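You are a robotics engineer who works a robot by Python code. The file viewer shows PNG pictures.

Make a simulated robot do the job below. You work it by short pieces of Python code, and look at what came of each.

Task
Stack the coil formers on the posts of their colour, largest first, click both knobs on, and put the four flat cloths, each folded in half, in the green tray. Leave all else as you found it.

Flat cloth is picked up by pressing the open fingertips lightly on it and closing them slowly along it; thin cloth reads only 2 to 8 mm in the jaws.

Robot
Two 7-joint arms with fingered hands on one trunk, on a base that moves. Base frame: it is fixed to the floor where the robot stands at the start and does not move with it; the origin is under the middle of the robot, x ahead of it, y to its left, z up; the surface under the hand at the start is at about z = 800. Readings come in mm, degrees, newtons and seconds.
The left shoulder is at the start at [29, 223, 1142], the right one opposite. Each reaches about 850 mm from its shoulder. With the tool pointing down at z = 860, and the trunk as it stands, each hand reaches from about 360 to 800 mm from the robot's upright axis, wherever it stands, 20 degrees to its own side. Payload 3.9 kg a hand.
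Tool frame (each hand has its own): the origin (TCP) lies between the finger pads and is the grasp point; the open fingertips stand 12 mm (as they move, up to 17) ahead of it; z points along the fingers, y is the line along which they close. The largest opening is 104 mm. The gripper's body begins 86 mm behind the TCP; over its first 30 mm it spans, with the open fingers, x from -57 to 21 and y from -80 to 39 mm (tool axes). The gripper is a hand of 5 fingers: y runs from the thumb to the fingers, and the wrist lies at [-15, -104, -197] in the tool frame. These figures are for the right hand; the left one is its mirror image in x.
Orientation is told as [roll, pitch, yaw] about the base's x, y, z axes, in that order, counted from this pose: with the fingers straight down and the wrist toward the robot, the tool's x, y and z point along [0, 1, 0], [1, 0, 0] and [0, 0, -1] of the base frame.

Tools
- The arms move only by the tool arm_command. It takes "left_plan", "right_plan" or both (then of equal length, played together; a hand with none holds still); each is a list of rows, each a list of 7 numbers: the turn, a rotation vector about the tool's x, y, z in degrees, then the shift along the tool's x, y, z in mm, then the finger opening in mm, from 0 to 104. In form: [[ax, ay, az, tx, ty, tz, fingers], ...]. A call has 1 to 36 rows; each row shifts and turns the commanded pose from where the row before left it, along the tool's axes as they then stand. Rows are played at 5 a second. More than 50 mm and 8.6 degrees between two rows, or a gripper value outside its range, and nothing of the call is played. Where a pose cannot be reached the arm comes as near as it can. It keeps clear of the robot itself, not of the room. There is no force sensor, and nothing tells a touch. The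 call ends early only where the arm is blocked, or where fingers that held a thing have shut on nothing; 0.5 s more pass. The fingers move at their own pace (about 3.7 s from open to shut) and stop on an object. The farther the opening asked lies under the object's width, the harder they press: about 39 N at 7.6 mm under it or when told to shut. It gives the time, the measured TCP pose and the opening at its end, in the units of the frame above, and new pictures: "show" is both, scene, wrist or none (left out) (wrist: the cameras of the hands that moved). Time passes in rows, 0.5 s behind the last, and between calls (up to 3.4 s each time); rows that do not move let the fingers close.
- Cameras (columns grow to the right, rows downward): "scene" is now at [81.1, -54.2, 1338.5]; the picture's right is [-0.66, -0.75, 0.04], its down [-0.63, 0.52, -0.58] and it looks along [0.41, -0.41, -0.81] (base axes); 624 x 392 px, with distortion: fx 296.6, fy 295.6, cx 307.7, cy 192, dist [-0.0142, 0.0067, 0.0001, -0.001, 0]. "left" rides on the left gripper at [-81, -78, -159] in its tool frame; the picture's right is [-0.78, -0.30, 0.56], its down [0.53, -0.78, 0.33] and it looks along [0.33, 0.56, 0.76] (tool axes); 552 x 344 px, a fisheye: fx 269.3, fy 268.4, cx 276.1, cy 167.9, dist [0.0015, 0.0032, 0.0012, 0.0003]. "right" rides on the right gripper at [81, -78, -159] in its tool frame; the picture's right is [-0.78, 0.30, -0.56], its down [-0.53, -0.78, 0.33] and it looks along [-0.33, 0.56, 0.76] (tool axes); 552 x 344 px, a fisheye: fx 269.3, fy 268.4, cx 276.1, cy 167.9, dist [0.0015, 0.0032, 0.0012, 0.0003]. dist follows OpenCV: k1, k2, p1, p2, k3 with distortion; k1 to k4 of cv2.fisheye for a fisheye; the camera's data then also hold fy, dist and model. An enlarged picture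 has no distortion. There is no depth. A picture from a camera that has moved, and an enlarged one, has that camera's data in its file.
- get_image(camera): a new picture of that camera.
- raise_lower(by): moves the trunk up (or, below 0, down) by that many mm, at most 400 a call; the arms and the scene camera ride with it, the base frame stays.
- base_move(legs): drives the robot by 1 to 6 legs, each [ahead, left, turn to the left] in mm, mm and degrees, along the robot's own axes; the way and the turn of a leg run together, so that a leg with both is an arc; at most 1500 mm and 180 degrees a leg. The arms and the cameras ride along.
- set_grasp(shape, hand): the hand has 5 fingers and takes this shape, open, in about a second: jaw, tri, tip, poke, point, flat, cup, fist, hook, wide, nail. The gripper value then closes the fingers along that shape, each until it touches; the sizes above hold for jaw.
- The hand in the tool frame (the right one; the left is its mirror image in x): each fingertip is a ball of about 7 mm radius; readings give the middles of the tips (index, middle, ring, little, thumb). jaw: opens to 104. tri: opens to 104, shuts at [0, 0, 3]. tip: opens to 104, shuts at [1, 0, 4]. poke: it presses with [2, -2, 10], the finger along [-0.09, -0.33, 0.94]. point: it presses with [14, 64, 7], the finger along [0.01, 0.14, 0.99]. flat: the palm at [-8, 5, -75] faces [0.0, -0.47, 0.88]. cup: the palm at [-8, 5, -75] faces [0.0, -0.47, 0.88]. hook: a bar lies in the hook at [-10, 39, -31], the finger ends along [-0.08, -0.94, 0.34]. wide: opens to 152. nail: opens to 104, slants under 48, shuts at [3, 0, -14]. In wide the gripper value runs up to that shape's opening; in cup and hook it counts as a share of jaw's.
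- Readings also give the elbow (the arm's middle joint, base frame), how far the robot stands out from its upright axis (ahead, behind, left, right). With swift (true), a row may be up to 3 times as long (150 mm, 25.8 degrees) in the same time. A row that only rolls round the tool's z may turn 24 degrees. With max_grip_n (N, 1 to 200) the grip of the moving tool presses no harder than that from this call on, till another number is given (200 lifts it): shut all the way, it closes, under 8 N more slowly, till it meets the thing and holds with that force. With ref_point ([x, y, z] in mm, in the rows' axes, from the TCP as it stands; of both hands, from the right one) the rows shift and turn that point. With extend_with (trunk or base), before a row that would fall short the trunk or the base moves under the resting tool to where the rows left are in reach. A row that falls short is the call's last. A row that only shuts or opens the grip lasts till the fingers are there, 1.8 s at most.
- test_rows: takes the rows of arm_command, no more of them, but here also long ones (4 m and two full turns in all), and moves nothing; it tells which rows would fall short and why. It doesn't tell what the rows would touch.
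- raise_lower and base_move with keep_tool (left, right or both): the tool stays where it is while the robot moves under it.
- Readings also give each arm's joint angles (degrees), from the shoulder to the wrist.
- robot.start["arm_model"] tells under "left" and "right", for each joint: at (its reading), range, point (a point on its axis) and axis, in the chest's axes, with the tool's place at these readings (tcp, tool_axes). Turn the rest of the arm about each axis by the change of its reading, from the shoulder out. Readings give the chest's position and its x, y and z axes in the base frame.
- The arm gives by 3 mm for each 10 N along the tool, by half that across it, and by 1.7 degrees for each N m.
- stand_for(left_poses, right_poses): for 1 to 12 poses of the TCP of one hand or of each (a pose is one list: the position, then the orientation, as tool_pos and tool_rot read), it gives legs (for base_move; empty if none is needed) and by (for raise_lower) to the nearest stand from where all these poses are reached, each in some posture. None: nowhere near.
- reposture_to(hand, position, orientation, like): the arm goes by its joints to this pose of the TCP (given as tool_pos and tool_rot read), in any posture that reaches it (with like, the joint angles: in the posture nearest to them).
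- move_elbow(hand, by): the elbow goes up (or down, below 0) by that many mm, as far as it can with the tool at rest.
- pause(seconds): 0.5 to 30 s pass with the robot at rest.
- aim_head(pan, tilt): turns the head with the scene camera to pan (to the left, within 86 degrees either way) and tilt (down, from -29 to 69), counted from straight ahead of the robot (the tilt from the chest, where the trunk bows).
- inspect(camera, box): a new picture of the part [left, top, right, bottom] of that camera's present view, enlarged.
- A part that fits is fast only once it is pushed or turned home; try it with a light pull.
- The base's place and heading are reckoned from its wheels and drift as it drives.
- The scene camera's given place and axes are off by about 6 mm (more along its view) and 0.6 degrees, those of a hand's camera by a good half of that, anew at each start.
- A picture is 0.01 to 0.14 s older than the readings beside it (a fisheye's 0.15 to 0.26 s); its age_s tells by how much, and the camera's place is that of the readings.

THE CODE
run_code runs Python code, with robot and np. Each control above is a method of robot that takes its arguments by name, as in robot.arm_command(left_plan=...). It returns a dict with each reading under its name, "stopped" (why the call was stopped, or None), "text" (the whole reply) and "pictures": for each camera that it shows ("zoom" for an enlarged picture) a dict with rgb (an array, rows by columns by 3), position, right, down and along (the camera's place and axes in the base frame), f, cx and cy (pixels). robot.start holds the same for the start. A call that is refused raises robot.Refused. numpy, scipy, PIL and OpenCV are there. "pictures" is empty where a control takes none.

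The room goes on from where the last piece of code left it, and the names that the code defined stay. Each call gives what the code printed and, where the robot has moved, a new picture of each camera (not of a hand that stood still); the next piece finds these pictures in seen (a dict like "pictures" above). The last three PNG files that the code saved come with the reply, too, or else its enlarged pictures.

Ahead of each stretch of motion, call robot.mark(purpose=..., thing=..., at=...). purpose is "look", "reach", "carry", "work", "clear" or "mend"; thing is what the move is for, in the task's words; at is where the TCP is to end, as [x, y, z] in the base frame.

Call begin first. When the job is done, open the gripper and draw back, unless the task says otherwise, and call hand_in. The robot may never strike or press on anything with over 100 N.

Request:
begin()

```text
The code runs in /workdir/runs/start0.
t: 0.0
left_tool_pos: [503.0, -11.0, 933.1]
left_tool_rot: [0.1, 0.0, 0.0]
left_opening: 103.5
left_shape: jaw
left_fingertips: [[-5.7, 58.3, 2.9], [10.6, 58.6, 3.9], [27.0, 60.1, -0.3], [42.8, 57.4, -19.4], [-0.2, -58.8, 1.8]]
left_joint angles: [73.9, 14.5, -69.0, 101.7, 36.5, -99.5, 71.6]
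left_elbow: [334.0, 287.0, 1040.0]
right_tool_pos: [282.0, -417.3, 958.9]
right_tool_rot: [0.0, 0.0, 0.0]
right_opening: 103.7
right_shape: jaw
right_fingertips: [[5.6, 58.0, 2.4], [-10.8, 58.3, 3.4], [-27.9, 59.0, -0.3], [-43.0, 57.2, -19.3], [-0.1, -58.1, 1.8]]
right_joint angles: [15.8, 143.7, -49.9, 139.7, 26.0, -3.1, 95.3]
right_elbow: [-12.0, -429.0, 1394.0]
trunk travel left (down, up): [-259.0, 132.0]
robot x, y, heading: [0.6, -1.9, 0.2]
stands out: [580.0, 390.0, 350.0, 510.0]
chest position: [-11.0, -1.8, 1144.0]
chest axes: [[0.9979, 0.0001, -0.0646], [0.0, 1.0, 0.0016], [0.0646, -0.0016, 0.9979]]
head pan, tilt: [-41.3, 51.8]
at 0 s; pictures: scene, right, left
```

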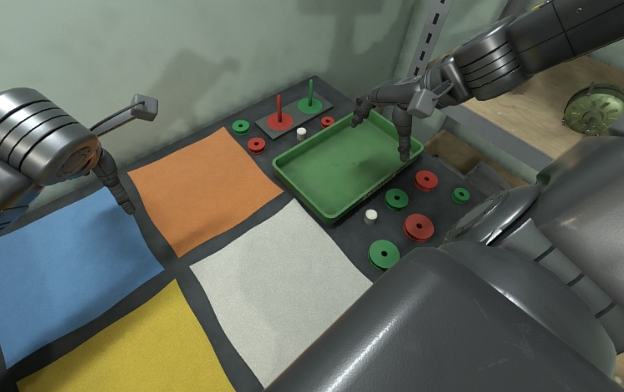

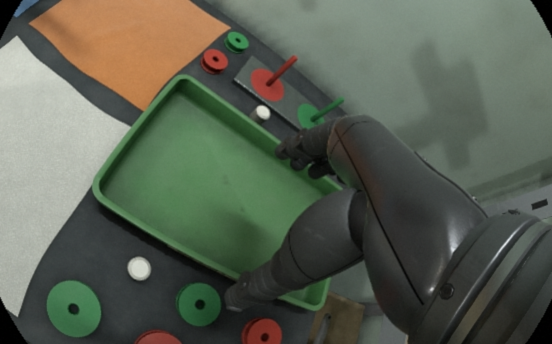

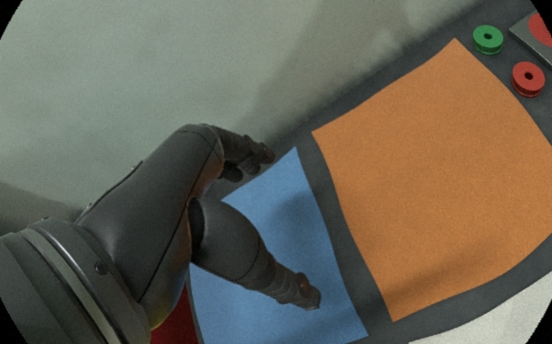

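```python
import json
s=robot.start
for k,v in s.items():
    if k=='pictures':
        for c,p in v.items():
            print(c,{kk:(vv if kk!='rgb' else vv.shape) for kk,vv in p.items()})
    else: print(k,v)
z1=robot.inspect(camera='scene',box=[220,60,380,170])
z2=robot.inspect(camera='scene',box=[340,160,490,280])
print({kk:(vv if kk!='rgb' else vv.shape) for kk,vv in z1['pictures']['zoom'].items()})
```

```text
stopped None
text t: 0.0
left_tool_pos: [503.0, -11.0, 933.1]
left_tool_rot: [0.1, 0.0, 0.0]
left_opening: 103.5
left_shape: jaw
left_fingertips: [[-5.7, 58.3, 2.9], [10.6, 58.6, 3.9], [27.0, 60.1, -0.3], [42.8, 57.4, -19.4], [-0.2, -58.8, 1.8]]
left_joint angles: [73.9, 14.5, -69.0, 101.7, 36.5, -99.5, 71.6]
left_elbow: [334.0, 287.0, 1040.0]
right_tool_pos: [282.0, -417.3, 958.9]
right_tool_rot: [0.0, 0.0, 0.0]
right_opening: 103.7
right_shape: jaw
right_fingertips: [[5.6, 58.0, 2.4], [-10.8, 58.3, 3.4], [-27.9, 59.0, -0.3], [-43.0, 57.2, -19.3], [-0.1, -58.1, 1.8]]
right_joint angles: [15.8, 143.7, -49.9, 139.7, 26.0, -3.1, 95.3]
right_elbow: [-12.0, -429.0, 1394.0]
trunk travel left (down, up): [-259.0, 132.0]
robot x, y, heading: [0.6, -1.9, 0.2]
stands out: [580.0, 390.0, 350.0, 510.0]
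chest position: [-11.0, -1.8, 1144.0]
chest axes: [[0.9979, 0.0001, -0.0646], [0.0, 1.0, 0.0016], [0.0646, -0.0016, 0.9979]]
head pan, tilt: [-41.3, 51.8]
t 0.0
left_tool_pos [503.0, -11.0, 933.1]
left_tool_rot [0.1, 0.0, 0.0]
left_opening 103.5
left_shape jaw
left_fingertips [[-5.7, 58.3, 2.9], [10.6, 58.6, 3.9], [27.0, 60.1, -0.3], [42.8, 57.4, -19.4], [-0.2, -58.8, 1.8]]
left_joint angles [73.9, 14.5, -69.0, 101.7, 36.5, -99.5, 71.6]
left_elbow [334.0, 287.0, 1040.0]
right_tool_pos [282.0, -417.3, 958.9]
right_tool_rot [0.0, 0.0, 0.0]
right_opening 103.7
right_shape jaw
right_fingertips [[5.6, 58.0, 2.4], [-10.8, 58.3, 3.4], [-27.9, 59.0, -0.3], [-43.0, 57.2, -19.3], [-0.1, -58.1, 1.8]]
right_joint angles [15.8, 143.7, -49.9, 139.7, 26.0, -3.1, 95.3]
right_elbow [-12.0, -429.0, 1394.0]
trunk travel left (down, up) [-259.0, 132.0]
robot x, y, heading [0.6, -1.9, 0.2]
stands out [580.0, 390.0, 350.0, 510.0]
chest position [-11.0, -1.8, 1144.0]
chest axes [[0.9979, 0.0001, -0.0646], [0.0, 1.0, 0.0016], [0.0646, -0.0016, 0.9979]]
head pan, tilt [-41.3, 51.8]
scene {'position': array([  81.1,  -54.2, 1338.5]), 'right': array([-0.6587, -0.7512,  0.0415]), 'down': array([-0.629 ,  0.5197, -0.5782]), 'along': array([ 0.4128, -0.407 , -0.8149]), 'f': 296.6, 'cx': 307.7, 'cy': 192.0, 'fy': 295.6, 'dist': array([-0.0142,  0.0067,  0.0001, -0.001 ,  0.    ]), 'model': 'radial', 'age_s': 0.029, 'rgb': (392, 624, 3)}
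right {'position': array([ 203.2, -336.1, 1117. ]), 'right': array([ 0.2938, -0.7768,  0.5569]), 'down': array([-0.7778, -0.533 , -0.333 ]), 'along': array([ 0.5555, -0.3354, -0.7609]), 'f': 269.3, 'cx': 276.1, 'cy': 167.9, 'fy': 268.4, 'dist': array([0.0015, 0.0032, 0.0012, 0.0003]), 'model': 'fisheye', 'age_s': 0.183, 'rgb': (344, 552, 3)}
left {'position': array([ 424.5,  -93.8, 1091.8]), 'right': array([-0.2968, -0.7752, -0.5576]), 'down': array([-0.7762,  0.536 , -0.3322]), 'along': array([ 0.5564,  0.3341, -0.7607]), 'f': 269.3, 'cx': 276.1, 'cy': 167.9, 'fy': 268.4, 'dist': array([0.0015, 0.0032, 0.0012, 0.0003]), 'model': 'fisheye', 'age_s': 0.204, 'rgb': (344, 552, 3)}
arm_model {'left': {'at': [73.91, 14.53, -68.97, 101.72, 36.5, -99.51, 71.59], 'range': [[-66.0, 170.0], [-23.0, 147.0], [-147.0, 147.0], [2.0, 144.0], [-164.0, 164.0], [-115.0, 115.0], [-172.0, 172.0]], 'point': [[39.6, 155.3, 0.4], [39.6, 224.8, 0.2], [131.1, 249.5, -26.1], [350.9, 288.8, -82.1], [382.8, 199.5, -54.2], [409.3, 7.2, 13.7], [445.2, 7.2, -28.0]], 'axis': [[-0.0001, -1.0, 0.0016], [0.2768, 0.0015, 0.9609], [-0.9302, -0.2503, 0.2684], [-0.1719, -0.3488, -0.9213], [-0.1286, 0.9352, -0.3301], [-0.7192, -0.3171, -0.6182], [-0.6521, 0.0011, 0.7581]], 'slides': [False, False, False, False, False, False, False], 'tcp': [526.3, -8.1, -176.4], 'tool_axes': [[-0.0003, 1.0, -0.0017], [0.9979, 0.0004, 0.0646], [0.0646, -0.0017, -0.9979]]}, 'right': {'at': [15.76, 143.71, -49.94, 139.68, 26.02, -3.06, 95.28], 'range': [[-66.0, 170.0], [-23.0, 147.0], [-147.0, 147.0], [2.0, 144.0], [-164.0, 164.0], [-115.0, 115.0], [-172.0, 172.0]], 'point': [[39.6, -151.7, 0.8], [39.6, -221.3, 0.9], [18.1, -279.3, 77.3], [-17.4, -427.1, 250.1], [53.8, -439.2, 182.7], [186.9, -428.8, 26.3], [222.8, -428.9, -15.4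]], 'axis': [[-0.0001, -1.0, 0.0016], [-0.9623, -0.0003, -0.2719], [-0.2192, -0.5907, 0.7766], [0.633, 0.5196, 0.5739], [0.6476, 0.0509, -0.7603], [0.7549, 0.0928, 0.6492], [0.6522, -0.0023, -0.7581]], 'slides': [False, False, False, False, False, False, False], 'tcp': [303.9, -414.3, -163.8], 'tool_axes': [[0.0009, 1.0, -0.0023], [0.9979, -0.0007, 0.0646], [0.0646, -0.0023, -0.9979]]}}
{'position': array([  81.1,  -54.2, 1338.5]), 'right': array([-0.6587, -0.7512,  0.0415]), 'down': array([-0.629 ,  0.5197, -0.5782]), 'along': array([ 0.4128, -0.407 , -0.8149]), 'f': 1038.4, 'cx': 338.6, 'cy': 465.4, 'age_s': 0.029, 'rgb': (388, 624, 3)}
at 0 s; pictures: 002_zoom.png, 003_zoom.png
```

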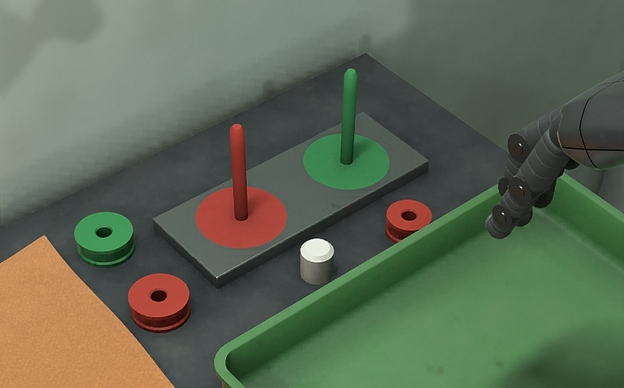

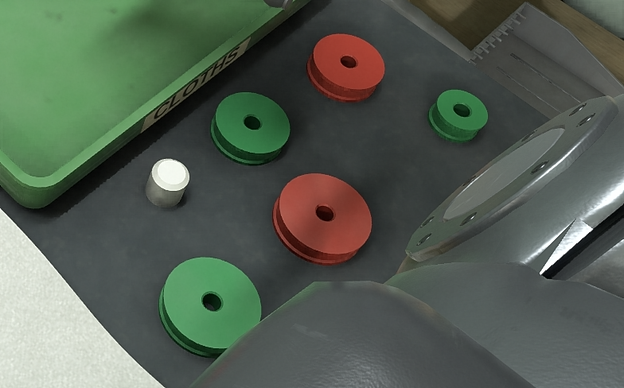

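```python
import cv2, numpy as np
from PIL import Image
from scipy.spatial.transform import Rotation as Rot
from scipy.optimize import least_squares
np.set_printoptions(precision=1,suppress=True,linewidth=160)
def camR(p): return np.array([p['right'],p['down'],p['along']],float)
def Kof(p): return np.array([[p['f'],0,p['cx']],[0,p.get('fy',p['f']),p['cy']],[0,0,1.]])
def ray(p,uv):
    uv=np.array(uv,float).reshape(-1,1,2)
    m=p.get('model')
    if m=='fisheye': n=cv2.fisheye.undistortPoints(uv,Kof(p),np.array(p['dist'],float))
    elif m=='radial': n=cv2.undistortPoints(uv,Kof(p),np.array(p['dist'],float))
    else: n=cv2.undistortPoints(uv,Kof(p),None)
    n=n.reshape(-1,2); d=np.c_[n,np.ones(len(n))]@camR(p)
    return d/np.linalg.norm(d,axis=1)[:,None]
def onz(p,uv,z):
    d=ray(p,uv); o=np.array(p['position'],float)
    r=o+d*((z-o[2])/d[:,2])[:,None]
    return r[0] if np.ndim(uv)==1 else r
def proj(p,P):
    P1=np.array(P,float).reshape(-1,3)
    c=(P1-np.array(p['position']))@camR(p).T
    m=p.get('model')
    if m=='fisheye':
        r=np.hypot(c[:,0],c[:,1]); th=np.arctan2(r,c[:,2]); k=p['dist']
        td=th*(1+k[0]*th**2+k[1]*th**4+k[2]*th**6+k[3]*th**8)
        uv=np.c_[p['f']*td*c[:,0]/r+p['cx'],p['fy']*td*c[:,1]/r+p['cy']]
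    else:
        uv=cv2.projectPoints(c,np.zeros(3),np.zeros(3),Kof(p),np.array(p['dist'],float) if m=='radial' else None)[0].reshape(-1,2)
    return uv[0] if np.ndim(P)==1 else uv
def tri(obs):
    A=np.zeros((3,3));b=np.zeros(3)
    for p,uv in obs:
        d=ray(p,uv)[0];M=np.eye(3)-np.outer(d,d);A+=M;b+=M@np.array(p['position'])
    X=np.linalg.solve(A,b)
    return X,[float(np.linalg.norm(np.cross(X-np.array(p['position']),ray(p,uv)[0]))) for p,uv in obs]
def save(name,rgb,scale=1):
    im=Image.fromarray(np.asarray(rgb).astype(np.uint8))
    if scale!=1: im=im.resize((int(im.width*scale),int(im.height*scale)),Image.LANCZOS)
    im.save(name)
def zoom(cam,box): return robot.inspect(camera=cam,box=[int(b) for b in box])['pictures']['zoom']
S0=robot.start['pictures']
Z1=z1['pictures']['zoom'];Z2=z2['pictures']['zoom']
Z3=zoom('right',[190,10,370,150])
Z4=zoom('right',[30,230,300,344])
Z5=zoom('left',[440,0,552,110])
```

```text
at 0 s; pictures: 004_zoom.png, 005_zoom.png, 006_zoom.png
```

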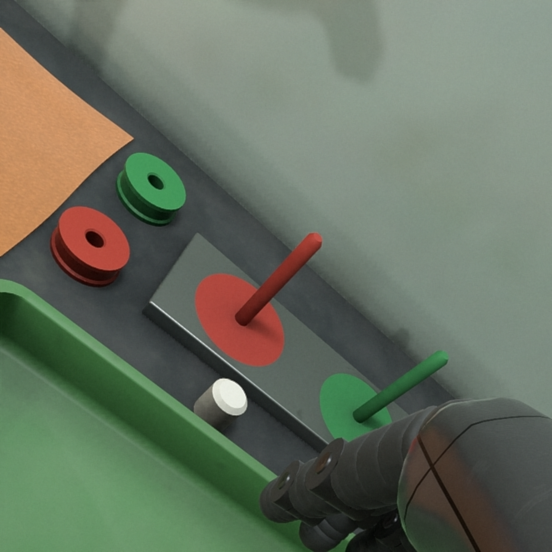

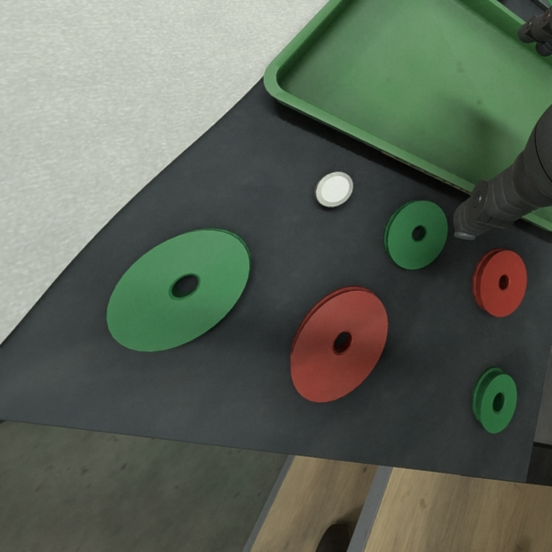

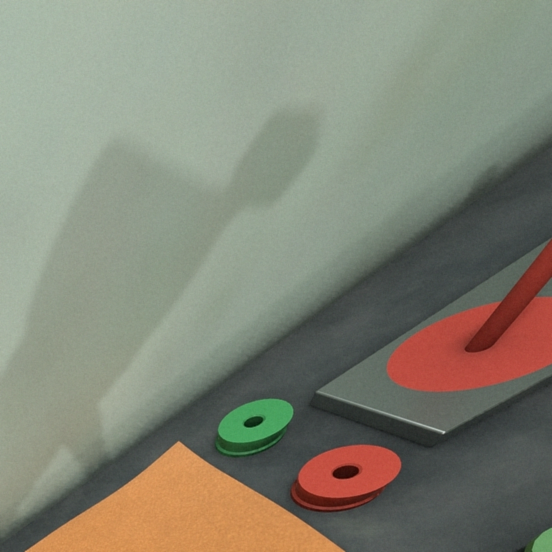

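```python
pts={
'g_far':[(Z1,(104,232)),(Z3,(155.5,181)),(Z5,(254,421))],
'r_far':[(Z1,(159,295.5)),(Z3,(94.5,239)),(Z5,(346,472))],
'rpost_top':[(Z1,(237,126)),(Z3,(316,238))],
'gpost_top':[(Z1,(351,71)),(Z3,(443,356))],
'rpost_bot':[(Z1,(241,216)),(Z3,(242,319)),(Z5,(476,345))],
'gpost_bot':[(Z1,(346.5,160)),(Z3,(359,415))],
'knob_far':[(Z1,(317,249)),(Z3,(230,396))],
'knob_near':[(Z2,(171,173)),(Z4,(335,189))],
'g1':[(Z2,(212,301)),(Z4,(185,286))],
'r1':[(Z2,(325,213)),(Z4,(342.5,342))],
'g2':[(Z2,(252,122)),(Z4,(419,233))],
'r2':[(Z2,(348,61.5)),(Z4,(504,282))],
'g4':[(Z2,(462,109)),(Z4,(499,402))],
'orange_c':[(Z1,(45,236)),(Z3,(133,138)),(Z5,(179,441))],
'plate_c':[(Z1,(153,220)),(Z3,(196,233)),(Z5,(316,391))],
'plate_c2':[(Z1,(217,279)),(Z3,(149,301)),(Z5,(443,434))],
}
for k,o in pts.items():
    X,e=tri(o);print(k,X,np.array(e))
print(onz(Z1,(409,214),815))
# top view
def topview(p,x0,x1,y0,y1,z,res=1.0):
    xs=np.arange(x1,x0,-res);ys=np.arange(y1,y0,-res)
    Y,X=np.meshgrid(ys,xs)
    P=np.c_[X.ravel(),Y.ravel(),np.full(X.size,z)]
    uv=proj(p,P).astype(np.float32)
    c=(P-np.array(p['position']))@np.array(p['along'])
    uv[c<=0]=-1
    im=cv2.remap(np.asarray(p['rgb']),uv[:,0].reshape(X.shape),uv[:,1].reshape(X.shape),cv2.INTER_CUBIC)
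    return im
def grid(im,x0,x1,y0,y1,res=1.0,step=100):
    im=im.copy()
    for x in range(int(np.ceil(x0/step))*step,int(x1)+1,step):
        r=int((x1-x)/res);cv2.line(im,(0,r),(im.shape[1],r),(255,255,0),1);cv2.putText(im,str(x),(2,r-2),0,0.4,(255,255,255),1)
    for y in range(int(np.ceil(y0/step))*step,int(y1)+1,step):
        c=int((y1-y)/res);cv2.line(im,(c,0),(c,im.shape[0]),(255,255,0),1);cv2.putText(im,str(y),(c+2,12),0,0.4,(255,255,255),1)
    return im
save('top.png',grid(topview(S0['scene'],0,800,-750,450,800),0,800,-750,450))
```

```text
g_far [ 603.8 -311.6  821.7] [5.7 2.2 3.8]
r_far [ 528.5 -305.3  821.1] [5.9 2.6 3.8]
rpost_top [ 547.2 -397.5  905.3] [2.7 2.7]
gpost_top [ 548.7 -498.9  903.2] [3.1 3.1]
rpost_bot [ 562.1 -402.5  815.1] [5.8 2.9 3.2]
gpost_bot [ 542.9 -494.9  833.4] [2.3 2.3]
knob_far [ 475.3 -408.1  843.7] [2.2 2.2]
knob_near [ 212.1 -361.   847.9] [1.1 1.1]
g1 [ 143.1 -320.5  837.9] [1.8 1.8]
r1 [ 135.6 -416.2  839.3] [2.3 2.3]
g2 [ 205.5 -432.5  843.3] [1.5 1.5]
r2 [ 194.6 -519.3  845.3] [2.1 2.1]
g4 [ 123.3 -548.1  840.4] [3.2 3.2]
orange_c [ 640.8 -283.2  808.5] [5.4 1.7 3.9]
plate_c [ 598.3 -349.5  816. ] [5.6 2.6 3.2]
plate_c2 [ 520.9 -348.5  816.1] [6.  2.8 3.5]
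[ 486.5 -508.9  815. ]
at 0 s; pictures: top.png
```

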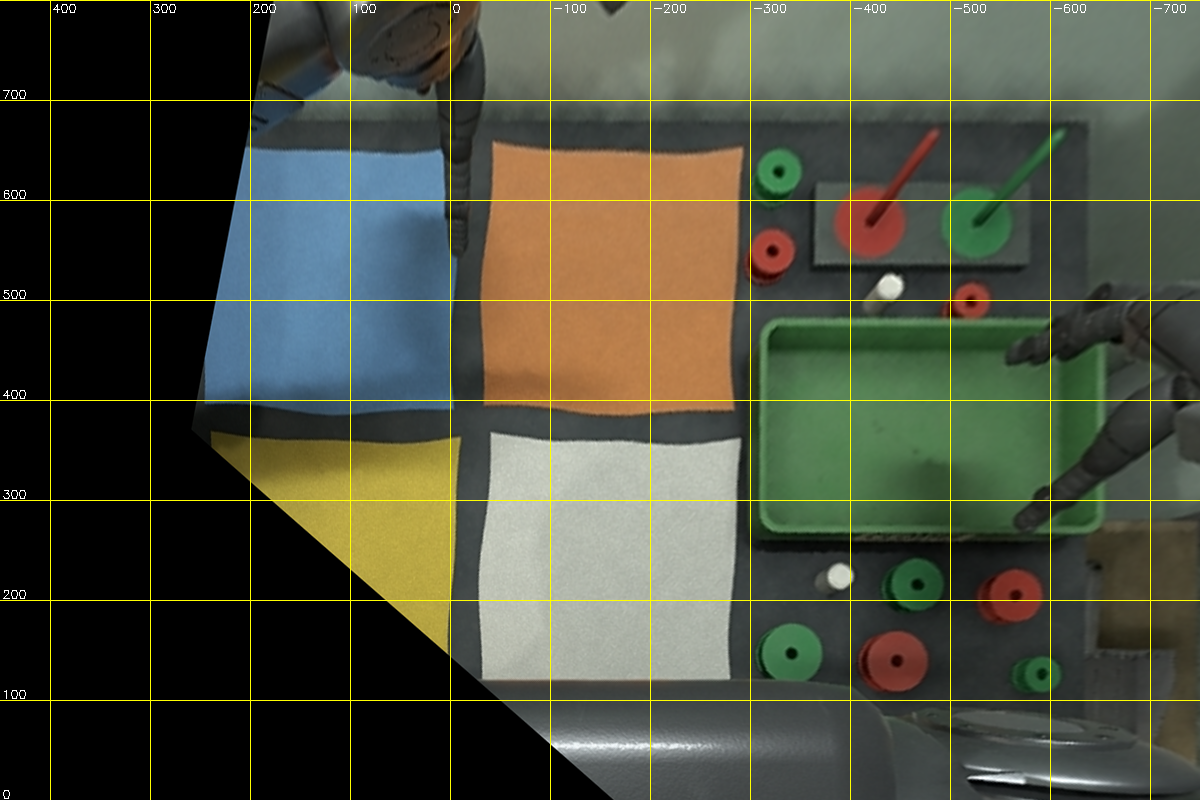

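```python
ZS={}
# sharp enlargements from the start pose first (free)
ZS['posts']=zoom('scene',[245,70,349,135])
ZS['far']=zoom('scene',[215,105,319,170])
ZS['near']=zoom('scene',[355,195,459,275])
ZS['near2']=zoom('scene',[378,160,482,225])
ZS['tray']=zoom('scene',[255,100,445,235])
ZS['cl']=zoom('scene',[100,110,400,392])
robot.mark(purpose='look',thing='cloths')
r=robot.aim_head(pan=15,tilt=58)
print(r['text'])
S1=r['pictures']['scene']
save('top.png',grid(topview(S1,0,800,-500,700,800),0,800,-500,700))
```

```text
t: 1.7
left_tool_pos: [503.2, -10.5, 933.4]
left_tool_rot: [0.1, 0.0, 0.0]
left_opening: 103.5
left_shape: jaw
left_fingertips: [[-5.7, 58.3, 2.9], [10.6, 58.6, 3.9], [27.0, 60.1, -0.3], [42.8, 57.4, -19.4], [-0.2, -58.8, 1.8]]
left_joint angles: [74.0, 14.6, -69.0, 101.7, 36.5, -99.5, 71.5]
left_elbow: [334.0, 287.0, 1040.0]
right_tool_pos: [282.2, -416.9, 958.7]
right_tool_rot: [0.1, 0.0, 0.0]
right_opening: 103.7
right_shape: jaw
right_fingertips: [[5.6, 58.0, 2.4], [-10.8, 58.3, 3.4], [-27.9, 59.0, -0.3], [-43.0, 57.2, -19.3], [-0.1, -58.1, 1.8]]
right_joint angles: [15.7, 143.7, -49.9, 139.7, 26.1, -3.1, 95.3]
right_elbow: [-12.0, -429.0, 1394.0]
trunk travel left (down, up): [-259.0, 132.0]
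robot x, y, heading: [0.6, -1.9, 0.2]
stands out: [580.0, 390.0, 350.0, 510.0]
chest position: [-11.0, -1.8, 1144.0]
chest axes: [[0.9979, 0.0001, -0.0646], [0.0, 1.0, 0.0015], [0.0646, -0.0015, 0.9979]]
head pan, tilt: [14.9, 57.9]
at 2 s; pictures: scene, top.png
```

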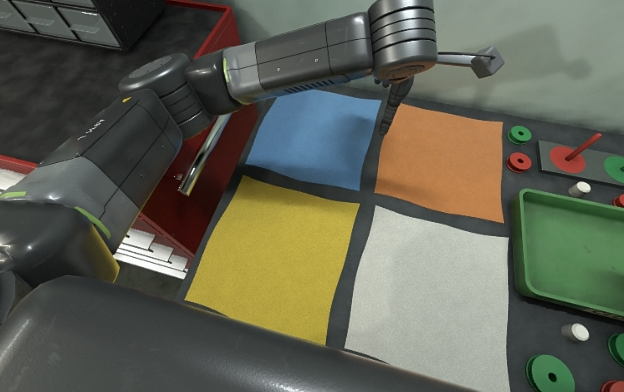

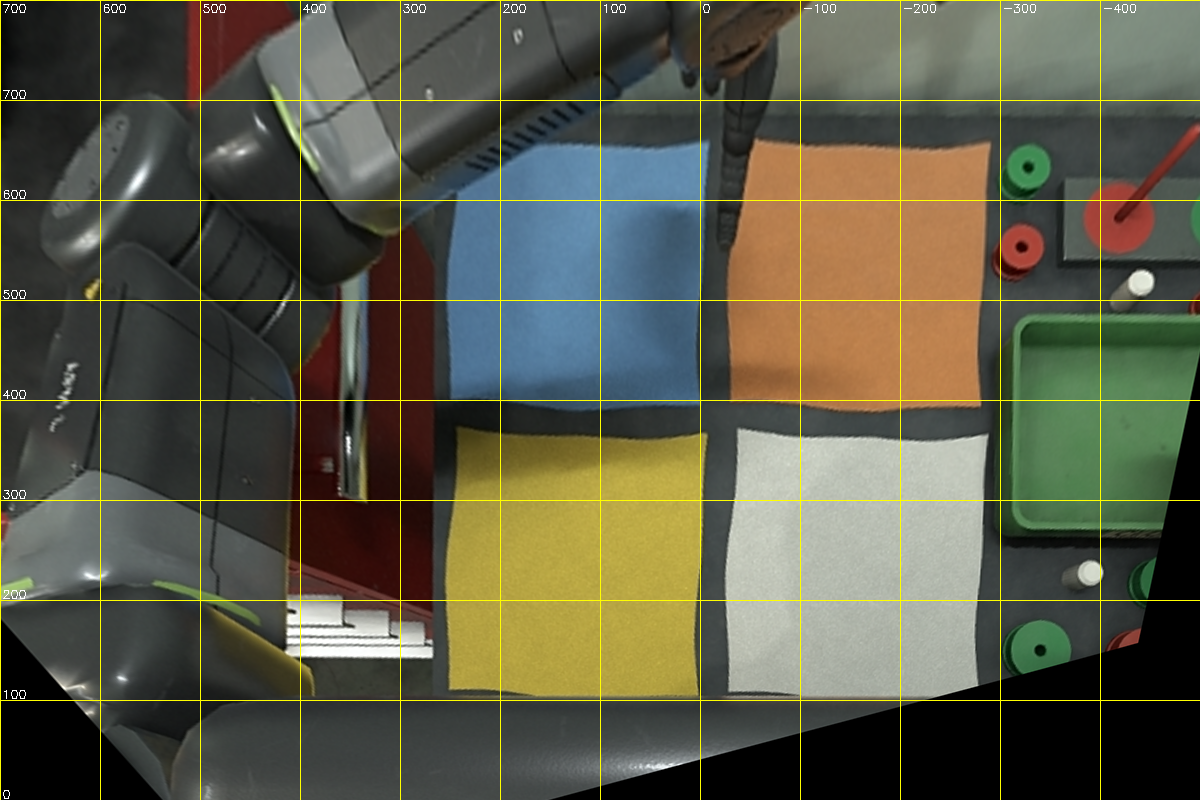

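```python
R0=np.array([[0,1,0],[1,0,0],[0,0,-1.]]).T  # columns: tool x,y,z in base
def Rof(rot): return Rot.from_euler('xyz',rot,degrees=True).as_matrix()@R0
def rotof(R): return Rot.from_matrix(R@R0.T).as_euler('xyz',degrees=True)
AM=robot.start['arm_model']
def fk(side,q,all=False):
    m=AM[side];R=np.eye(3);t=np.zeros(3);pts=[];axs=[]
    for i in range(7):
        a=np.array(m['axis'][i]);a=a/np.linalg.norm(a);p=np.array(m['point'][i])
        pts.append(R@p+t);axs.append(R@a)
        Ri=Rot.from_rotvec(a*np.radians(q[i]-m['at'][i])).as_matrix()
        t=R@(p-Ri@p)+t;R=R@Ri
    P=R@np.array(m['tcp'])+t;T=R@np.array(m['tool_axes']).T
    return (P,T,np.array(pts),np.array(axs)) if all else (P,T)
def ik(side,P,T,q0,it=80,center=0.02):
    rg=np.array(AM[side]['range']);q=np.array(q0,float);mid=rg.mean(1);hw=(rg[:,1]-rg[:,0])/2
    for k in range(it):
        p,t,pts,axs=fk(side,q,True)
        e=np.r_[(P-p)/300,Rot.from_matrix(T@t.T).as_rotvec()]
        J=np.vstack([np.cross(axs,p-pts).T/300,axs.T])
        Ji=J.T@np.linalg.inv(J@J.T+1e-3*np.eye(6))
        u=(q-mid)/hw
        dq=Ji@e+((np.eye(7)-np.linalg.pinv(J)@J)@(-center*8*u**5) if k<it-10 else 0)
        n=np.abs(dq).max()
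        if n>0.3:dq*=0.3/n
        q=np.clip(q+np.degrees(dq),rg[:,0],rg[:,1])
    p,t,pts,axs=fk(side,q,True)
    return q,np.linalg.norm(P-p),np.degrees(np.linalg.norm(Rot.from_matrix(T@t.T).as_rotvec())),np.min(np.minimum(q-rg[:,0],rg[:,1]-q)),pts
CH=np.array(r['chest position']);CA=np.array(r['chest axes']).T
p,t=fk('right',r['right_joint angles']);print(CH+CA@p,rotof(CA@t))
poses=[[143,-320,818,0,0,-45],[136,-416,818,0,0,-45],[205,-432,818,0,0,-85],[195,-519,818,0,0,-85],[123,-548,818,0,0,-45],[604,-312,818,0,0,-20],[486,-500,818,0,0,-85],[560,-402,930,0,0,-30],[560,-505,930,0,0,-30],[560,-505,840,0,0,-30],[475,-408,830,0,0,-85]]
a=robot.stand_for(right_poses=poses);print(a['text'])
for P in poses:
    a=robot.stand_for(right_poses=[P]);print(P,a['text'].replace('\n',' | '))
```

```text
[ 281.6 -415.6  960.1] [-0.   0.  -0.1]
legs: [[75.0, 0.0, 0.0]]
by: 100.0
[143, -320, 818, 0, 0, -45] legs: [] | by: 100.0
[136, -416, 818, 0, 0, -45] legs: [] | by: 100.0
[205, -432, 818, 0, 0, -85] legs: [] | by: 100.0
[195, -519, 818, 0, 0, -85] legs: [] | by: 0.0
[123, -548, 818, 0, 0, -45] legs: [] | by: 0.0
[604, -312, 818, 0, 0, -20] legs: [] | by: 0.0
[486, -500, 818, 0, 0, -85] legs: [] | by: 0.0
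[560, -402, 930, 0, 0, -30] legs: [] | by: 0.0
[560, -505, 930, 0, 0, -30] legs: [] | by: 0.0
[560, -505, 840, 0, 0, -30] legs: [] | by: 0.0
[475, -408, 830, 0, 0, -85] legs: [] | by: 0.0
at 2 s; pictures: scene
```

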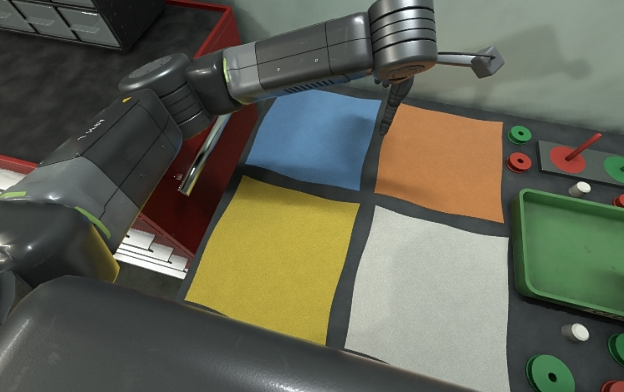

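```python
def reach(side,pos,rot,base,dz,q0=None,head=0):
    Rb=Rot.from_euler('z',head,degrees=True).as_matrix()
    ch=Rb@(CH+np.array([0,0,dz]))+np.array([base[0],base[1],0]);ca=Rb@CA
    P=ca.T@(np.array(pos,float)-ch);T=ca.T@Rof(rot)
    best=None
    for s in ([q0] if q0 is not None else [AM[side]['at'],[20,70,-50,100,30,-40,60]]):
        q,e,a,m,pts=ik(side,P,T,s,it=50)
        sc=m if (e<2 and a<1) else -e-a
        if best is None or sc>best[0]:best=(sc,q,ch+ca@pts[3])
    return best
import time;t0=time.time()
for base,dz in [((0,0),0),((0,0),100),((-60,0),60),((-100,-80),0),((-100,-80),60),((-100,-150),30),((-130,-200),0),((-60,-100),100)]:
    print(base,dz,[int(reach('right',P[:3],P[3:],base,dz)[0]) for P in poses])
print(time.time()-t0)
for P in poses:
    b=reach('right',P[:3],P[3:],(0,0),100);print(P,b[1],b[2])
```

```text
(0, 0) 0 [-187, -101, -13, 7, 11, 42, 15, 31, 40, 51, 6]
(0, 0) 100 [-4, 5, 11, 19, 19, 53, 24, 41, 52, 62, 11]
(-60, 0) 60 [-38, 1, 13, 20, 19, 53, 24, 40, 49, 54, 11]
(-100, -80) 0 [-50, -83, 1, 10, 2, 42, 13, 32, 39, 48, 3]
(-100, -80) 60 [-2, -7, -3, 14, 9, 38, 20, 37, 45, 51, 9]
(-100, -150) 30 [0, -46, -5, 0, -21, 32, 10, 30, 36, 45, 1]
(-130, -200) 0 [5, -27, 0, 0, -57, 13, 8, 29, 34, 42, 1]
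(-60, -100) 100 [3, 1, -15, 15, 10, 41, 18, 35, 44, 54, 7]
2.2214694023132324
[143, -320, 818, 0, 0, -45] [ -4.   74.1 -73.6 144.  -19.9 -94.7 131.4] [  19.7 -532.9 1134. ]
[136, -416, 818, 0, 0, -45] [ 14.9  93.7 -95.2 138.4 -21.  -72.7 144.6] [  26.5 -551.3 1242.9]
[205, -432, 818, 0, 0, -85] [  8.4  81.6 -58.8 132.1  22.1 -91.9 150.6] [  44.1 -544.7 1178.6]
[195, -519, 818, 0, 0, -85] [ 27.   94.1 -81.6 124.3  23.6 -71.9 148.9] [  29.6 -551.2 1246.9]
[123, -548, 818, 0, 0, -45] [  57.9  112.  -127.9  120.8  -23.3  -38.5  139. ] [ -66.4 -532.6 1295.5]
[604, -312, 818, 0, 0, -20] [ 46.5  36.6 -50.9  73.8  24.2 -61.2  54.5] [ 222.8 -405.9 1050.8]
[486, -500, 818, 0, 0, -85] [ 37.5  48.  -41.   76.7  20.5 -90.7 101.8] [ 168.5 -458.  1060.5]
[560, -402, 930, 0, 0, -30] [ 51.2  55.2 -49.9  91.2  35.7 -73.7  60.7] [ 184.3 -483.5 1117. ]
[560, -505, 930, 0, 0, -30] [ 50.1  61.3 -46.6  79.6  44.1 -62.7  47.2] [ 161.4 -503.3 1134.6]
[560, -505, 840, 0, 0, -30] [ 43.6  55.4 -47.7  70.6  38.7 -52.1  48.8] [ 165.9 -484.5 1098.8]
[475, -408, 830, 0, 0, -85] [  37.8   43.5  -44.6   88.1   18.7 -103.3  110.3] [ 179.2 -438.3 1045.3]
at 2 s; pictures: none, as the robot has not moved
```

```python
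ZS1={}
ZS1['far']=zoom('scene',[495,110,599,175])
ZS1['near']=zoom('scene',[515,315,619,392])
ZS1['mid']=zoom('scene',[330,170,434,235])
ZS1['thumb']=zoom('scene',[340,85,444,150])
ZS1['posts']=zoom('scene',[520,125,624,205])
# more enlargements of the resting hand cameras for calibration
ZR={};ZL={}
ZR['far']=zoom('right',[190,15,282,95])
ZR['posts']=zoom('right',[235,40,355,140])
ZR['g1']=zoom('right',[30,250,170,344])
ZR['g2']=zoom('right',[160,260,300,344])
ZR['mid']=zoom('right',[0,0,200,150])
ZL['far']=zoom('left',[445,10,552,110])
ZL['mid']=zoom('left',[270,100,350,180])
ZL['mid2']=zoom('left',[340,280,420,344])
robot.mark(purpose='look',thing='coil formers')
r=robot.aim_head(pan=-58,tilt=45)
S2=r['pictures']['scene']
save('s2.png',S2['rgb'],2)
```

```text
at 4 s; pictures: scene, s2.png
```

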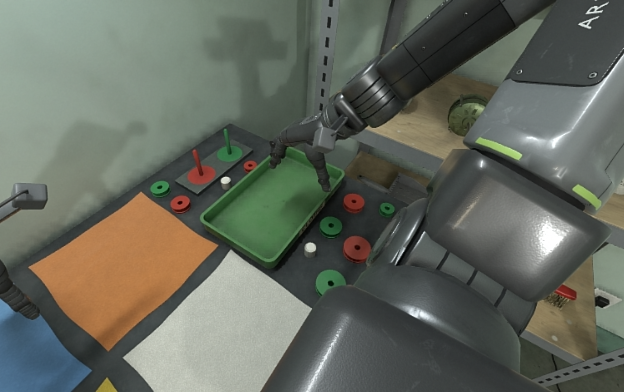

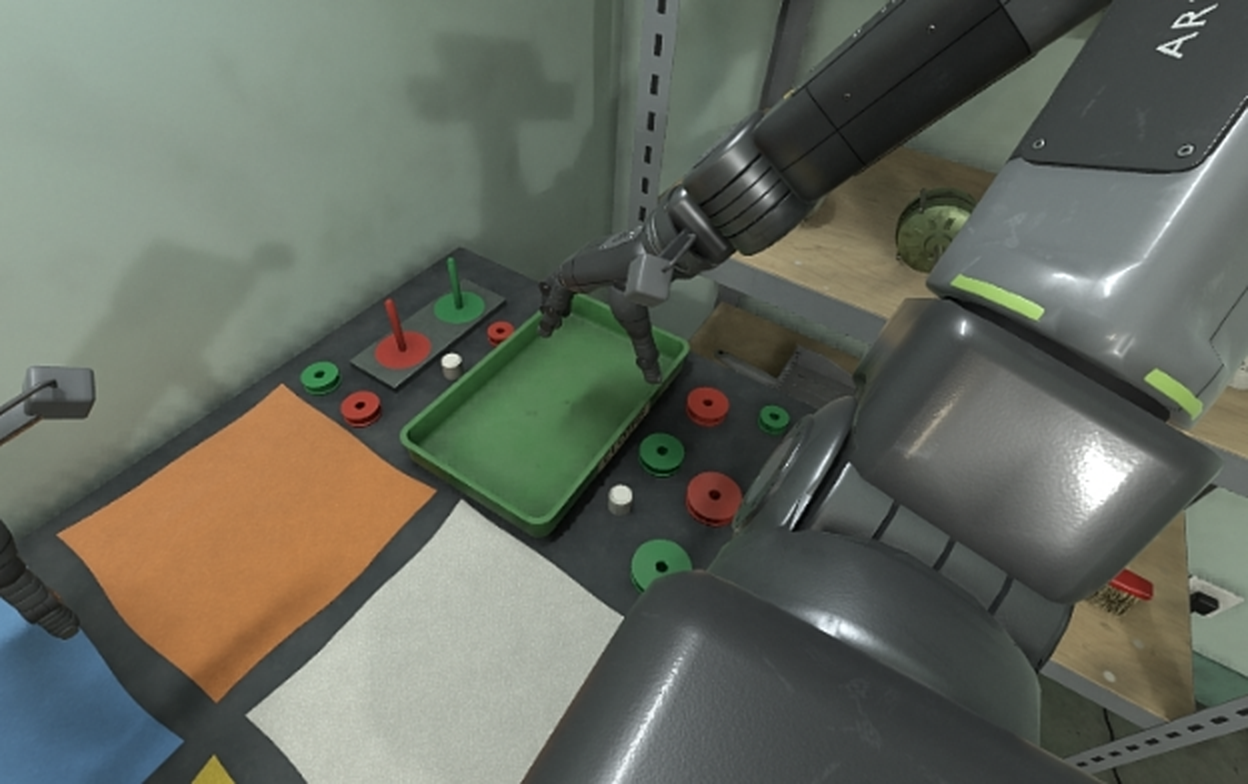

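```python
d=ray(S2,(325,50))[0];o=S2['position'];print('upright at x=620:',o+d*(620-o[0])/d[0])
ZS2={}
ZS2['far']=zoom('scene',[135,160,239,225])
ZS2['posts']=zoom('scene',[170,120,274,195])
ZS2['near']=zoom('scene',[295,215,399,300])
ZS2['near2']=zoom('scene',[305,185,409,250])
from scipy.ndimage import map_coordinates
def samp(p,uv):
    im=np.asarray(p['rgb'],float)
    return np.stack([map_coordinates(im[...,c],[uv[:,1],uv[:,0]],order=1,mode='constant',cval=np.nan) for c in range(3)],1)
def fitcirc(xy,w=0.4):
    c=xy.mean(0);f=lambda v:np.hypot(*(xy-v[:2]).T)-v[2]
    s=least_squares(f,[*c,np.hypot(*(xy-c).T).mean()],loss='cauchy',f_scale=w)
    return s.x,f(s.x)
def findtop(p,C,R,col,search=22):
    # centre of the dark hole near C (on plane z)
    g=np.arange(-search,search+.1,0.5);X,Y=np.meshgrid(g,g)
    P=np.c_[X.ravel()+C[0],Y.ravel()+C[1],np.full(X.size,C[2])]
    v=samp(p,proj(p,P)).reshape(len(g),len(g),3)
    ch=np.nan_to_num(v[...,0]-v[...,1] if col=='r' else v[...,1]-v[...,0])
    k=np.arange(-12,12.1,0.5);rr=np.hypot(*np.meshgrid(k,k))
    ker=((rr>8)&(rr<12))/((rr>8)&(rr<12)).sum()-(rr<5)/(rr<5).sum()
    sc=cv2.filter2D(ch,-1,ker,borderType=cv2.BORDER_CONSTANT)
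    i,j=np.unravel_index(np.argmax(sc),sc.shape)
    return np.array([C[0]+g[j],C[1]+g[i],C[2]])
def rim(p,C,R,col,dbg=None,locate=True):
    C=np.array(C,float)
    if locate:C=findtop(p,C,R,col)
    for it in range(2):
        E=[];H=[]
        for a in np.radians(np.arange(0,360,5)):
            u=np.array([np.cos(a),np.sin(a),0]);rs=np.arange(9,R+6,0.1)
            v=samp(p,proj(p,C+rs[:,None]*u))
            if np.isnan(v).any():continue
            ch=v[:,0] if col=='r' else v[:,1]
            i0=int((R-5-9)/0.1);i0=max(i0,10)
            ref=np.median(ch[max(0,i0-30):i0]);
            sat=(v[:,0]-v[:,1] if col=='r' else v[:,1]-v[:,0])[max(0,i0-30):i0].mean()
            if sat<25:continue
            j=np.where(np.abs(ch[i0:]-ref)>0.14*ref)[0]
            if len(j)==0:continue
            j=j[0]+i0;g=np.abs(np.gradient(ch));lo=max(j-5,0);j=lo+np.argmax(g[lo:j+8])
            E.append(C[:2]+rs[j]*u[:2])
        E=np.array(E)
        if len(E)<25:return None
        x,res=fitcirc(E);C[:2]=x[:2];R=x[2]
    if dbg is not None:
        for q in proj(p,np.c_[E,np.full(len(E),C[2])]):cv2.circle(dbg,tuple(int(round(t)) for t in q),1,(255,255,0),-1)
    return C,R,np.median(np.abs(res)),int((np.abs(res)<0.6).sum())
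F={'g1':([145,-330,819],31,'g'),'r1':([138,-431,819],31,'r'),'g2':([211,-451,819],26,'g'),'r2':([200,-545,819],26,'r'),'g3':([607,-314,819],22,'g'),'r3':([531,-308,819],22,'r'),'g4':([125,-568,819],18,'g'),'r4':([483,-505,819],18,'r')}
views={'S0':[Z1,Z2,ZS['posts'],ZS['far'],ZS['near'],ZS['near2']],'S1':list(ZS1.values()),'S2':list(ZS2.values()),'R0':[Z3,Z4]+list(ZR.values()),'L0':[Z5]+list(ZL.values())}
RO={}
for k,(C,R,col) in F.items():
    for vn,L in views.items():
        best=None
        for p in L:
            uv=proj(p,C);h,w=p['rgb'].shape[:2]
            if not(15<uv[0]<w-15 and 15<uv[1]<h-15):continue
            o=rim(p,C,R,col)
            if o is not None and (best is None or o[3]>best[1][3]):best=(p,o)
        if best: RO[k,vn]=best;print(k,vn,best[1][0],'R %.1f res %.2f n %d'%best[1][1:])
```

```text
upright at x=620: [  620.  -1135.1   888.3]
g1 S0 [ 144.  -331.6  819. ] R 28.8 res 0.14 n 63
g1 S1 [ 147.7 -328.2  819. ] R 28.8 res 0.03 n 49
g1 S2 [ 142.2 -331.8  819. ] R 28.8 res 0.06 n 48
g1 R0 [ 140.6 -318.4  819. ] R 29.1 res 0.00 n 72
r1 S0 [ 136.4 -433.3  819. ] R 28.9 res 0.07 n 72
r1 S2 [ 134.7 -433.5  819. ] R 28.8 res 0.07 n 68
r1 R0 [ 132.5 -420.5  819. ] R 29.1 res 0.11 n 70
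g2 S0 [ 210.3 -452.4  819. ] R 24.9 res 0.11 n 72
g2 S2 [ 208.6 -452.7  819. ] R 24.9 res 0.07 n 72
g2 R0 [ 206.9 -440.4  819. ] R 25.0 res 0.03 n 72
r2 S0 [ 199.4 -547.3  819. ] R 24.9 res 0.09 n 72
r2 S2 [ 197.9 -547.5  819. ] R 24.9 res 0.07 n 72
r2 R0 [ 195.4 -535.3  819. ] R 25.0 res 0.02 n 72
g3 S0 [ 608.4 -319.3  819. ] R 20.9 res 0.14 n 72
g3 S1 [ 613.5 -316.7  819. ] R 21.0 res 0.06 n 72
g3 S2 [ 606.3 -319.6  819. ] R 20.8 res 0.06 n 72
g3 R0 [ 608.3 -309.4  819. ] R 21.0 res 0.06 n 72
g3 L0 [ 606.5 -309.5  819. ] R 20.6 res 0.12 n 70
r3 S0 [ 531.7 -312.9  819. ] R 20.9 res 0.06 n 72
r3 S1 [ 536.6 -310.2  819. ] R 20.9 res 0.05 n 72
r3 S2 [ 529.9 -313.3  819. ] R 20.8 res 0.06 n 72
r3 R0 [ 531.5 -302.2  819. ] R 21.0 res 0.10 n 72
r3 L0 [ 530.8 -303.2  819. ] R 20.7 res 0.08 n 72
g4 S0 [ 123.7 -573.3  819. ] R 17.0 res 0.12 n 70
g4 S2 [ 122.  -573.5  819. ] R 16.9 res 0.07 n 72
g4 R0 [ 119.  -560.6  819. ] R 17.1 res 0.08 n 69
r4 S0 [ 483.  -504.8  819. ] R 16.9 res 0.07 n 68
r4 S2 [ 481.2 -505.   819. ] R 16.9 res 0.12 n 65
at 4 s; pictures: 044_zoom.png, 045_zoom.png, 046_zoom.png
```

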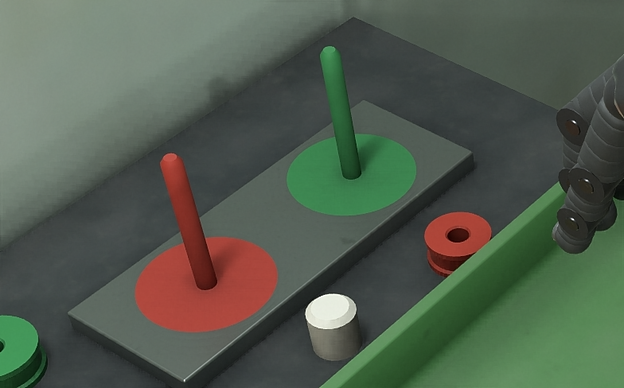

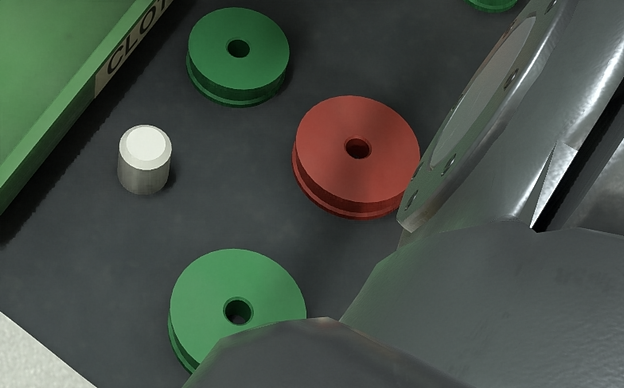

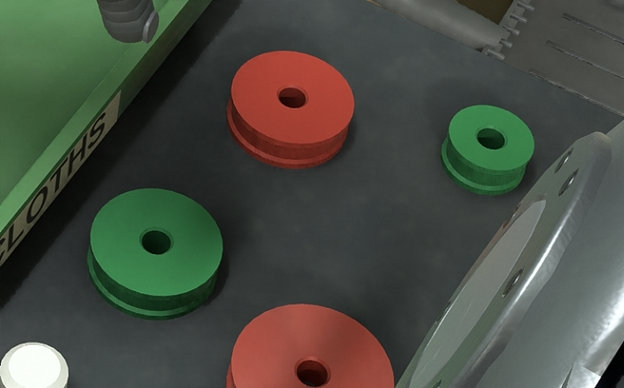

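```python
CAL={'scene':np.zeros(6),'right':np.zeros(6),'left':np.zeros(6)}
def corr(p,cam,cal=None):
    e=(cal or CAL)[cam];Rc=camR(p).T  # cam->base
    U,_,Vt=np.linalg.svd(Rc);Rc=U@Vt
    Rn=Rc@Rot.from_rotvec(np.radians(e[3:])).as_matrix()
    q=dict(p);q['position']=np.array(p['position'])+Rc@e[:3];q['right'],q['down'],q['along']=Rn.T
    return q
def camray(p,X):
    d=camR(p)@(np.array(X)-np.array(p['position']));return d/np.linalg.norm(d)
OBS=[] # cam, told pose, ray in cam, point name, angular radius info, sigma(rad)
def pose(p): return {k:np.array(p[k],float) for k in('position','right','down','along')}
def add_rim(cam,p,name,o,sig=0.001,vid=None):
    C,R=o[0],o[1];OBS.append(dict(cam=cam,p=pose(p),d=camray(p,C),n=name,rad=R/np.linalg.norm(C-p['position']),sig=sig,vid=vid))
def add_pt(cam,p,name,uv,sig=0.002,vid=None):
    OBS.append(dict(cam=cam,p=pose(p),d=camR(p)@ray(p,uv)[0],n=name,rad=None,sig=sig,vid=vid))
for (k,vn),(p,o) in RO.items(): add_rim({'S':'scene','R':'right','L':'left'}[vn[0]],p,k,o,vid=vn)
add_pt('scene',Z1,'rtop',(237,126),vid='S0');add_pt('right',Z3,'rtop',(316,237),vid='R0')
add_pt('scene',Z1,'gtop',(351,71),vid='S0');add_pt('right',Z3,'gtop',(443,356),vid='R0')
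add_pt('scene',ZS2['posts'],'rtop',(171,157),vid='S2');add_pt('scene',ZS2['posts'],'gtop',(329.5,50),vid='S2')
for nm in ['orange_c','plate_c','plate_c2','knob_far','knob_near']:
    for p,uv in pts_[nm] if 'pts_' in globals() else pts[nm]:
        cam='scene' if (p is Z1 or p is Z2) else ('left' if p is Z5 else 'right')
        add_pt(cam,p,nm,uv,vid={'scene':'S0','left':'L0','right':'R0'}[cam])
PT={k:np.array(v[0],float) for k,v in F.items()}
PT.update(rtop=np.array([560,-402,900.]),gtop=np.array([560,-502,900.]),orange_c=np.array([640,-283,800.]),plate_c=np.array([598,-349,810.]),plate_c2=np.array([520,-349,810.]),knob_far=np.array([475,-408,830.]),knob_near=np.array([212,-368,830.]))
RAD={'g1':29,'r1':29,'g2':25,'r2':25,'g3':21,'r3':21,'g4':17,'r4':17}
def bundle(verbose=True,extra=None):
    names=list(PT);vids=sorted({o['vid'] for o in OBS})
    x0=np.r_[CAL['scene'],CAL['right'],CAL['left'],np.concatenate([PT[n] for n in names]),1.0,np.zeros(6*len(vids))]
    n0=18+3*len(names)
    def f(x):
        cal={'scene':x[:6],'right':x[6:12],'left':x[12:18]};P={n:x[18+3*i:21+3*i] for i,n in enumerate(names)};sc=x[n0]
        V={v:x[n0+1+6*i:n0+7+6*i] for i,v in enumerate(vids)}
        res=[x[:3]/[3.5,3.5,6],x[3:6]/0.4,x[6:9]/[2,2,3.5],x[9:12]/0.25,x[12:15]/[2,2,3.5],x[15:18]/0.25,[(sc-1)/0.01]]
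        for v in vids: res.append(V[v]/[.5,.5,.5,.08,.08,.08])
        cache={}
        for o in OBS:
            key=(o['vid'],o['cam'],tuple(o['p']['position']),tuple(o['p']['along']))
            if key not in cache: cache[key]=corr(o['p'],o['cam'],{o['cam']:cal[o['cam']]+V[o['vid']]})
            q=cache[key];res.append((camray(q,P[o['n']])-o['d'])/o['sig'])
            if o['rad']:res.append([(sc*RAD[o['n']]/np.linalg.norm(P[o['n']]-q['position'])/o['rad']-1)/0.008])
        zs=np.array([P[k][2] for k in RAD]);res.append((zs-zs.mean())/0.2)
        res.append([(P['rtop'][2]-P['gtop'][2])/0.3,(P['plate_c'][2]-P['plate_c2'][2])/0.3,(P['knob_far'][2]-P['knob_near'][2])/0.3])
        if extra:res.append(extra(P,cal))
        return np.concatenate(res)
    s=least_squares(f,x0,loss='soft_l1')
    x=s.x;CAL.update(scene=x[:6],right=x[6:12],left=x[12:18])
    cov=np.sqrt(np.diag(np.linalg.inv(s.jac.T@s.jac)))
    for i,n in enumerate(names):
        PT[n]=x[18+3*i:21+3*i]
        if verbose:print(n,PT[n],cov[18+3*i:21+3*i])
    print({k:np.round(v,2).tolist() for k,v in CAL.items()},'scale',x[n0],'cost',s.cost,len(s.fun))
bundle()
```

```text
g1 [ 142.6 -323.9  821.4] [1.5 2.1 4.2]
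r1 [ 135.1 -424.7  821.4] [1.7 2.7 4.2]
g2 [ 208.6 -443.9  821.4] [2.  2.8 4.2]
r2 [ 197.8 -537.9  821.4] [2.2 3.5 4.2]
g3 [ 604.9 -312.1  821.4] [4.1 2.5 4.2]
r3 [ 528.8 -305.6  821.4] [3.5 2.4 4.2]
g4 [ 122.5 -563.3  821.4] [2.  3.7 4.2]
r4 [ 479.6 -495.9  821.4] [3.6 3.4 4.2]
rtop [ 558.2 -400.7  896.5] [4.6 3.  4.2]
gtop [ 556.8 -503.1  896.4] [4.8 3.8 4.2]
orange_c [ 642.2 -283.7  807.2] [4.6 2.7 4.6]
plate_c [ 597.9 -349.6  816.6] [4.2 2.8 4.3]
plate_c2 [ 520.4 -348.7  816.6] [3.6 2.7 4.3]
knob_far [ 488.1 -414.1  828.7] [4.1 3.  4.7]
knob_near [ 215.1 -367.   828.7] [1.9 2.4 4.7]
{'scene': [-1.76, 2.42, -2.69, -0.12, -0.19, 0.12], 'right': [2.02, 1.97, 2.75, 0.2, 0.12, -0.31], 'left': [-0.17, -0.01, -4.12, 0.04, 0.05, 0.01]} scale 0.9892822013880378 cost 5.92999175292916 229
at 4 s; pictures: none, as the robot has not moved
```

```python
for base,dz in [((0,0),125),((-70,0),125),((-70,50),125),((-120,0),110)]:
    print(base,dz)
    for k in ['g1','r1','g2','r2','g4','knob_near','r4','knob_far','g3','rtop','gtop']:
        P=PT[k].copy();P[2]=820 if 'top' not in k else 930
        print('  %-10s'%k,[int(reach('right',P,[0,0,y],base,dz,q0=[20,80,-60,120,10,-70,100])[0]) for y in (-90,-75,-60,-45,-30,-15,0,20)])
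```

```text
(0, 0) 125
  g1         [1, 5, 4, 4, 4, 6, 8, 11]
  r1         [9, 8, 9, 10, 12, 16, 19, 22]
  g2         [17, 15, 14, 15, 17, 20, 24, 18]
  r2         [21, 25, 25, 27, 27, 21, 0, -23]
  g4         [10, 12, 13, 11, 6, -3, -18, -22]
  knob_near  [4, 11, 10, 9, 10, 12, 14, 19]
  r4         [25, 34, 44, 56, 58, 61, 66, 58]
  knob_far   [16, 24, 33, 44, 51, 52, 55, 62]
  g3         [25, 28, 34, 42, 51, 60, 63, 59]
  rtop       [10, 17, 24, 34, 44, 54, 57, 64]
  gtop       [19, 27, 35, 45, 56, 64, 69, 58]
(-70, 0) 125
  g1         [-18, 5, 8, 7, 7, 8, 10, 14]
  r1         [15, 13, 12, 13, 14, 17, 21, 27]
  g2         [18, 23, 21, 21, 22, 25, 29, 35]
  r2         [34, 31, 31, 32, 34, 38, 23, 40]
  g4         [22, 25, 27, 27, 24, 12, -20, -31]
  knob_near  [4, 12, 17, 16, 16, 17, 20, 25]
  r4         [31, 38, 47, 57, 66, 63, 58, 46]
  knob_far   [23, 29, 38, 48, 59, 68, 69, 61]
  g3         [-46, -23, 5, 31, 38, 40, 38, 24]
  rtop       [20, 24, 31, 39, 48, 56, 63, 55]
  gtop       [21, 35, 41, 49, 55, 52, 45, 27]
(-70, 50) 125
  g1         [5, 11, 10, 9, 10, 12, 15, 20]
  r1         [20, 18, 17, 18, 21, 24, 28, 0]
  g2         [28, 28, 26, 27, 29, 32, 36, 38]
  r2         [38, 39, 38, 40, 43, 32, 10, 47]
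  g4         [26, 28, 28, 26, 19, -19, -47, 2]
  knob_near  [13, 22, 20, 19, 20, 22, 25, 31]
  r4         [38, 44, 53, 57, 57, 53, 46, 26]
  knob_far   [28, 35, 43, 54, 65, 66, 61, 51]
  g3         [-47, -27, -3, 27, 34, 35, 30, -5]
  rtop       [25, 29, 35, 44, 52, 60, 56, 44]
  gtop       [-12, 27, 39, 44, 44, 39, 28, -22]
(-120, 0) 110
  g1         [-14, 2, 11, 9, 8, 9, 11, 15]
  r1         [14, 16, 15, 14, 16, 18, 22, 28]
  g2         [15, 25, 26, 25, 25, 28, 31, 38]
  r2         [32, 36, 34, 35, 37, 41, 46, 53]
  g4         [31, 30, 30, 31, 35, 37, 17, 30]
  knob_near  [4, 11, 21, 20, 19, 20, 23, 28]
  r4         [19, 38, 47, 52, 52, 50, 43, 24]
  knob_far   [29, 35, 41, 50, 60, 60, 56, 46]
  g3         [-86, -63, -43, -28, -19, -19, -24, -50]
  rtop       [-19, 20, 38, 44, 50, 50, 46, 32]
  gtop       [-35, -17, 17, 29, 32, 28, 7, -29]
at 4 s; pictures: none, as the robot has not moved
```

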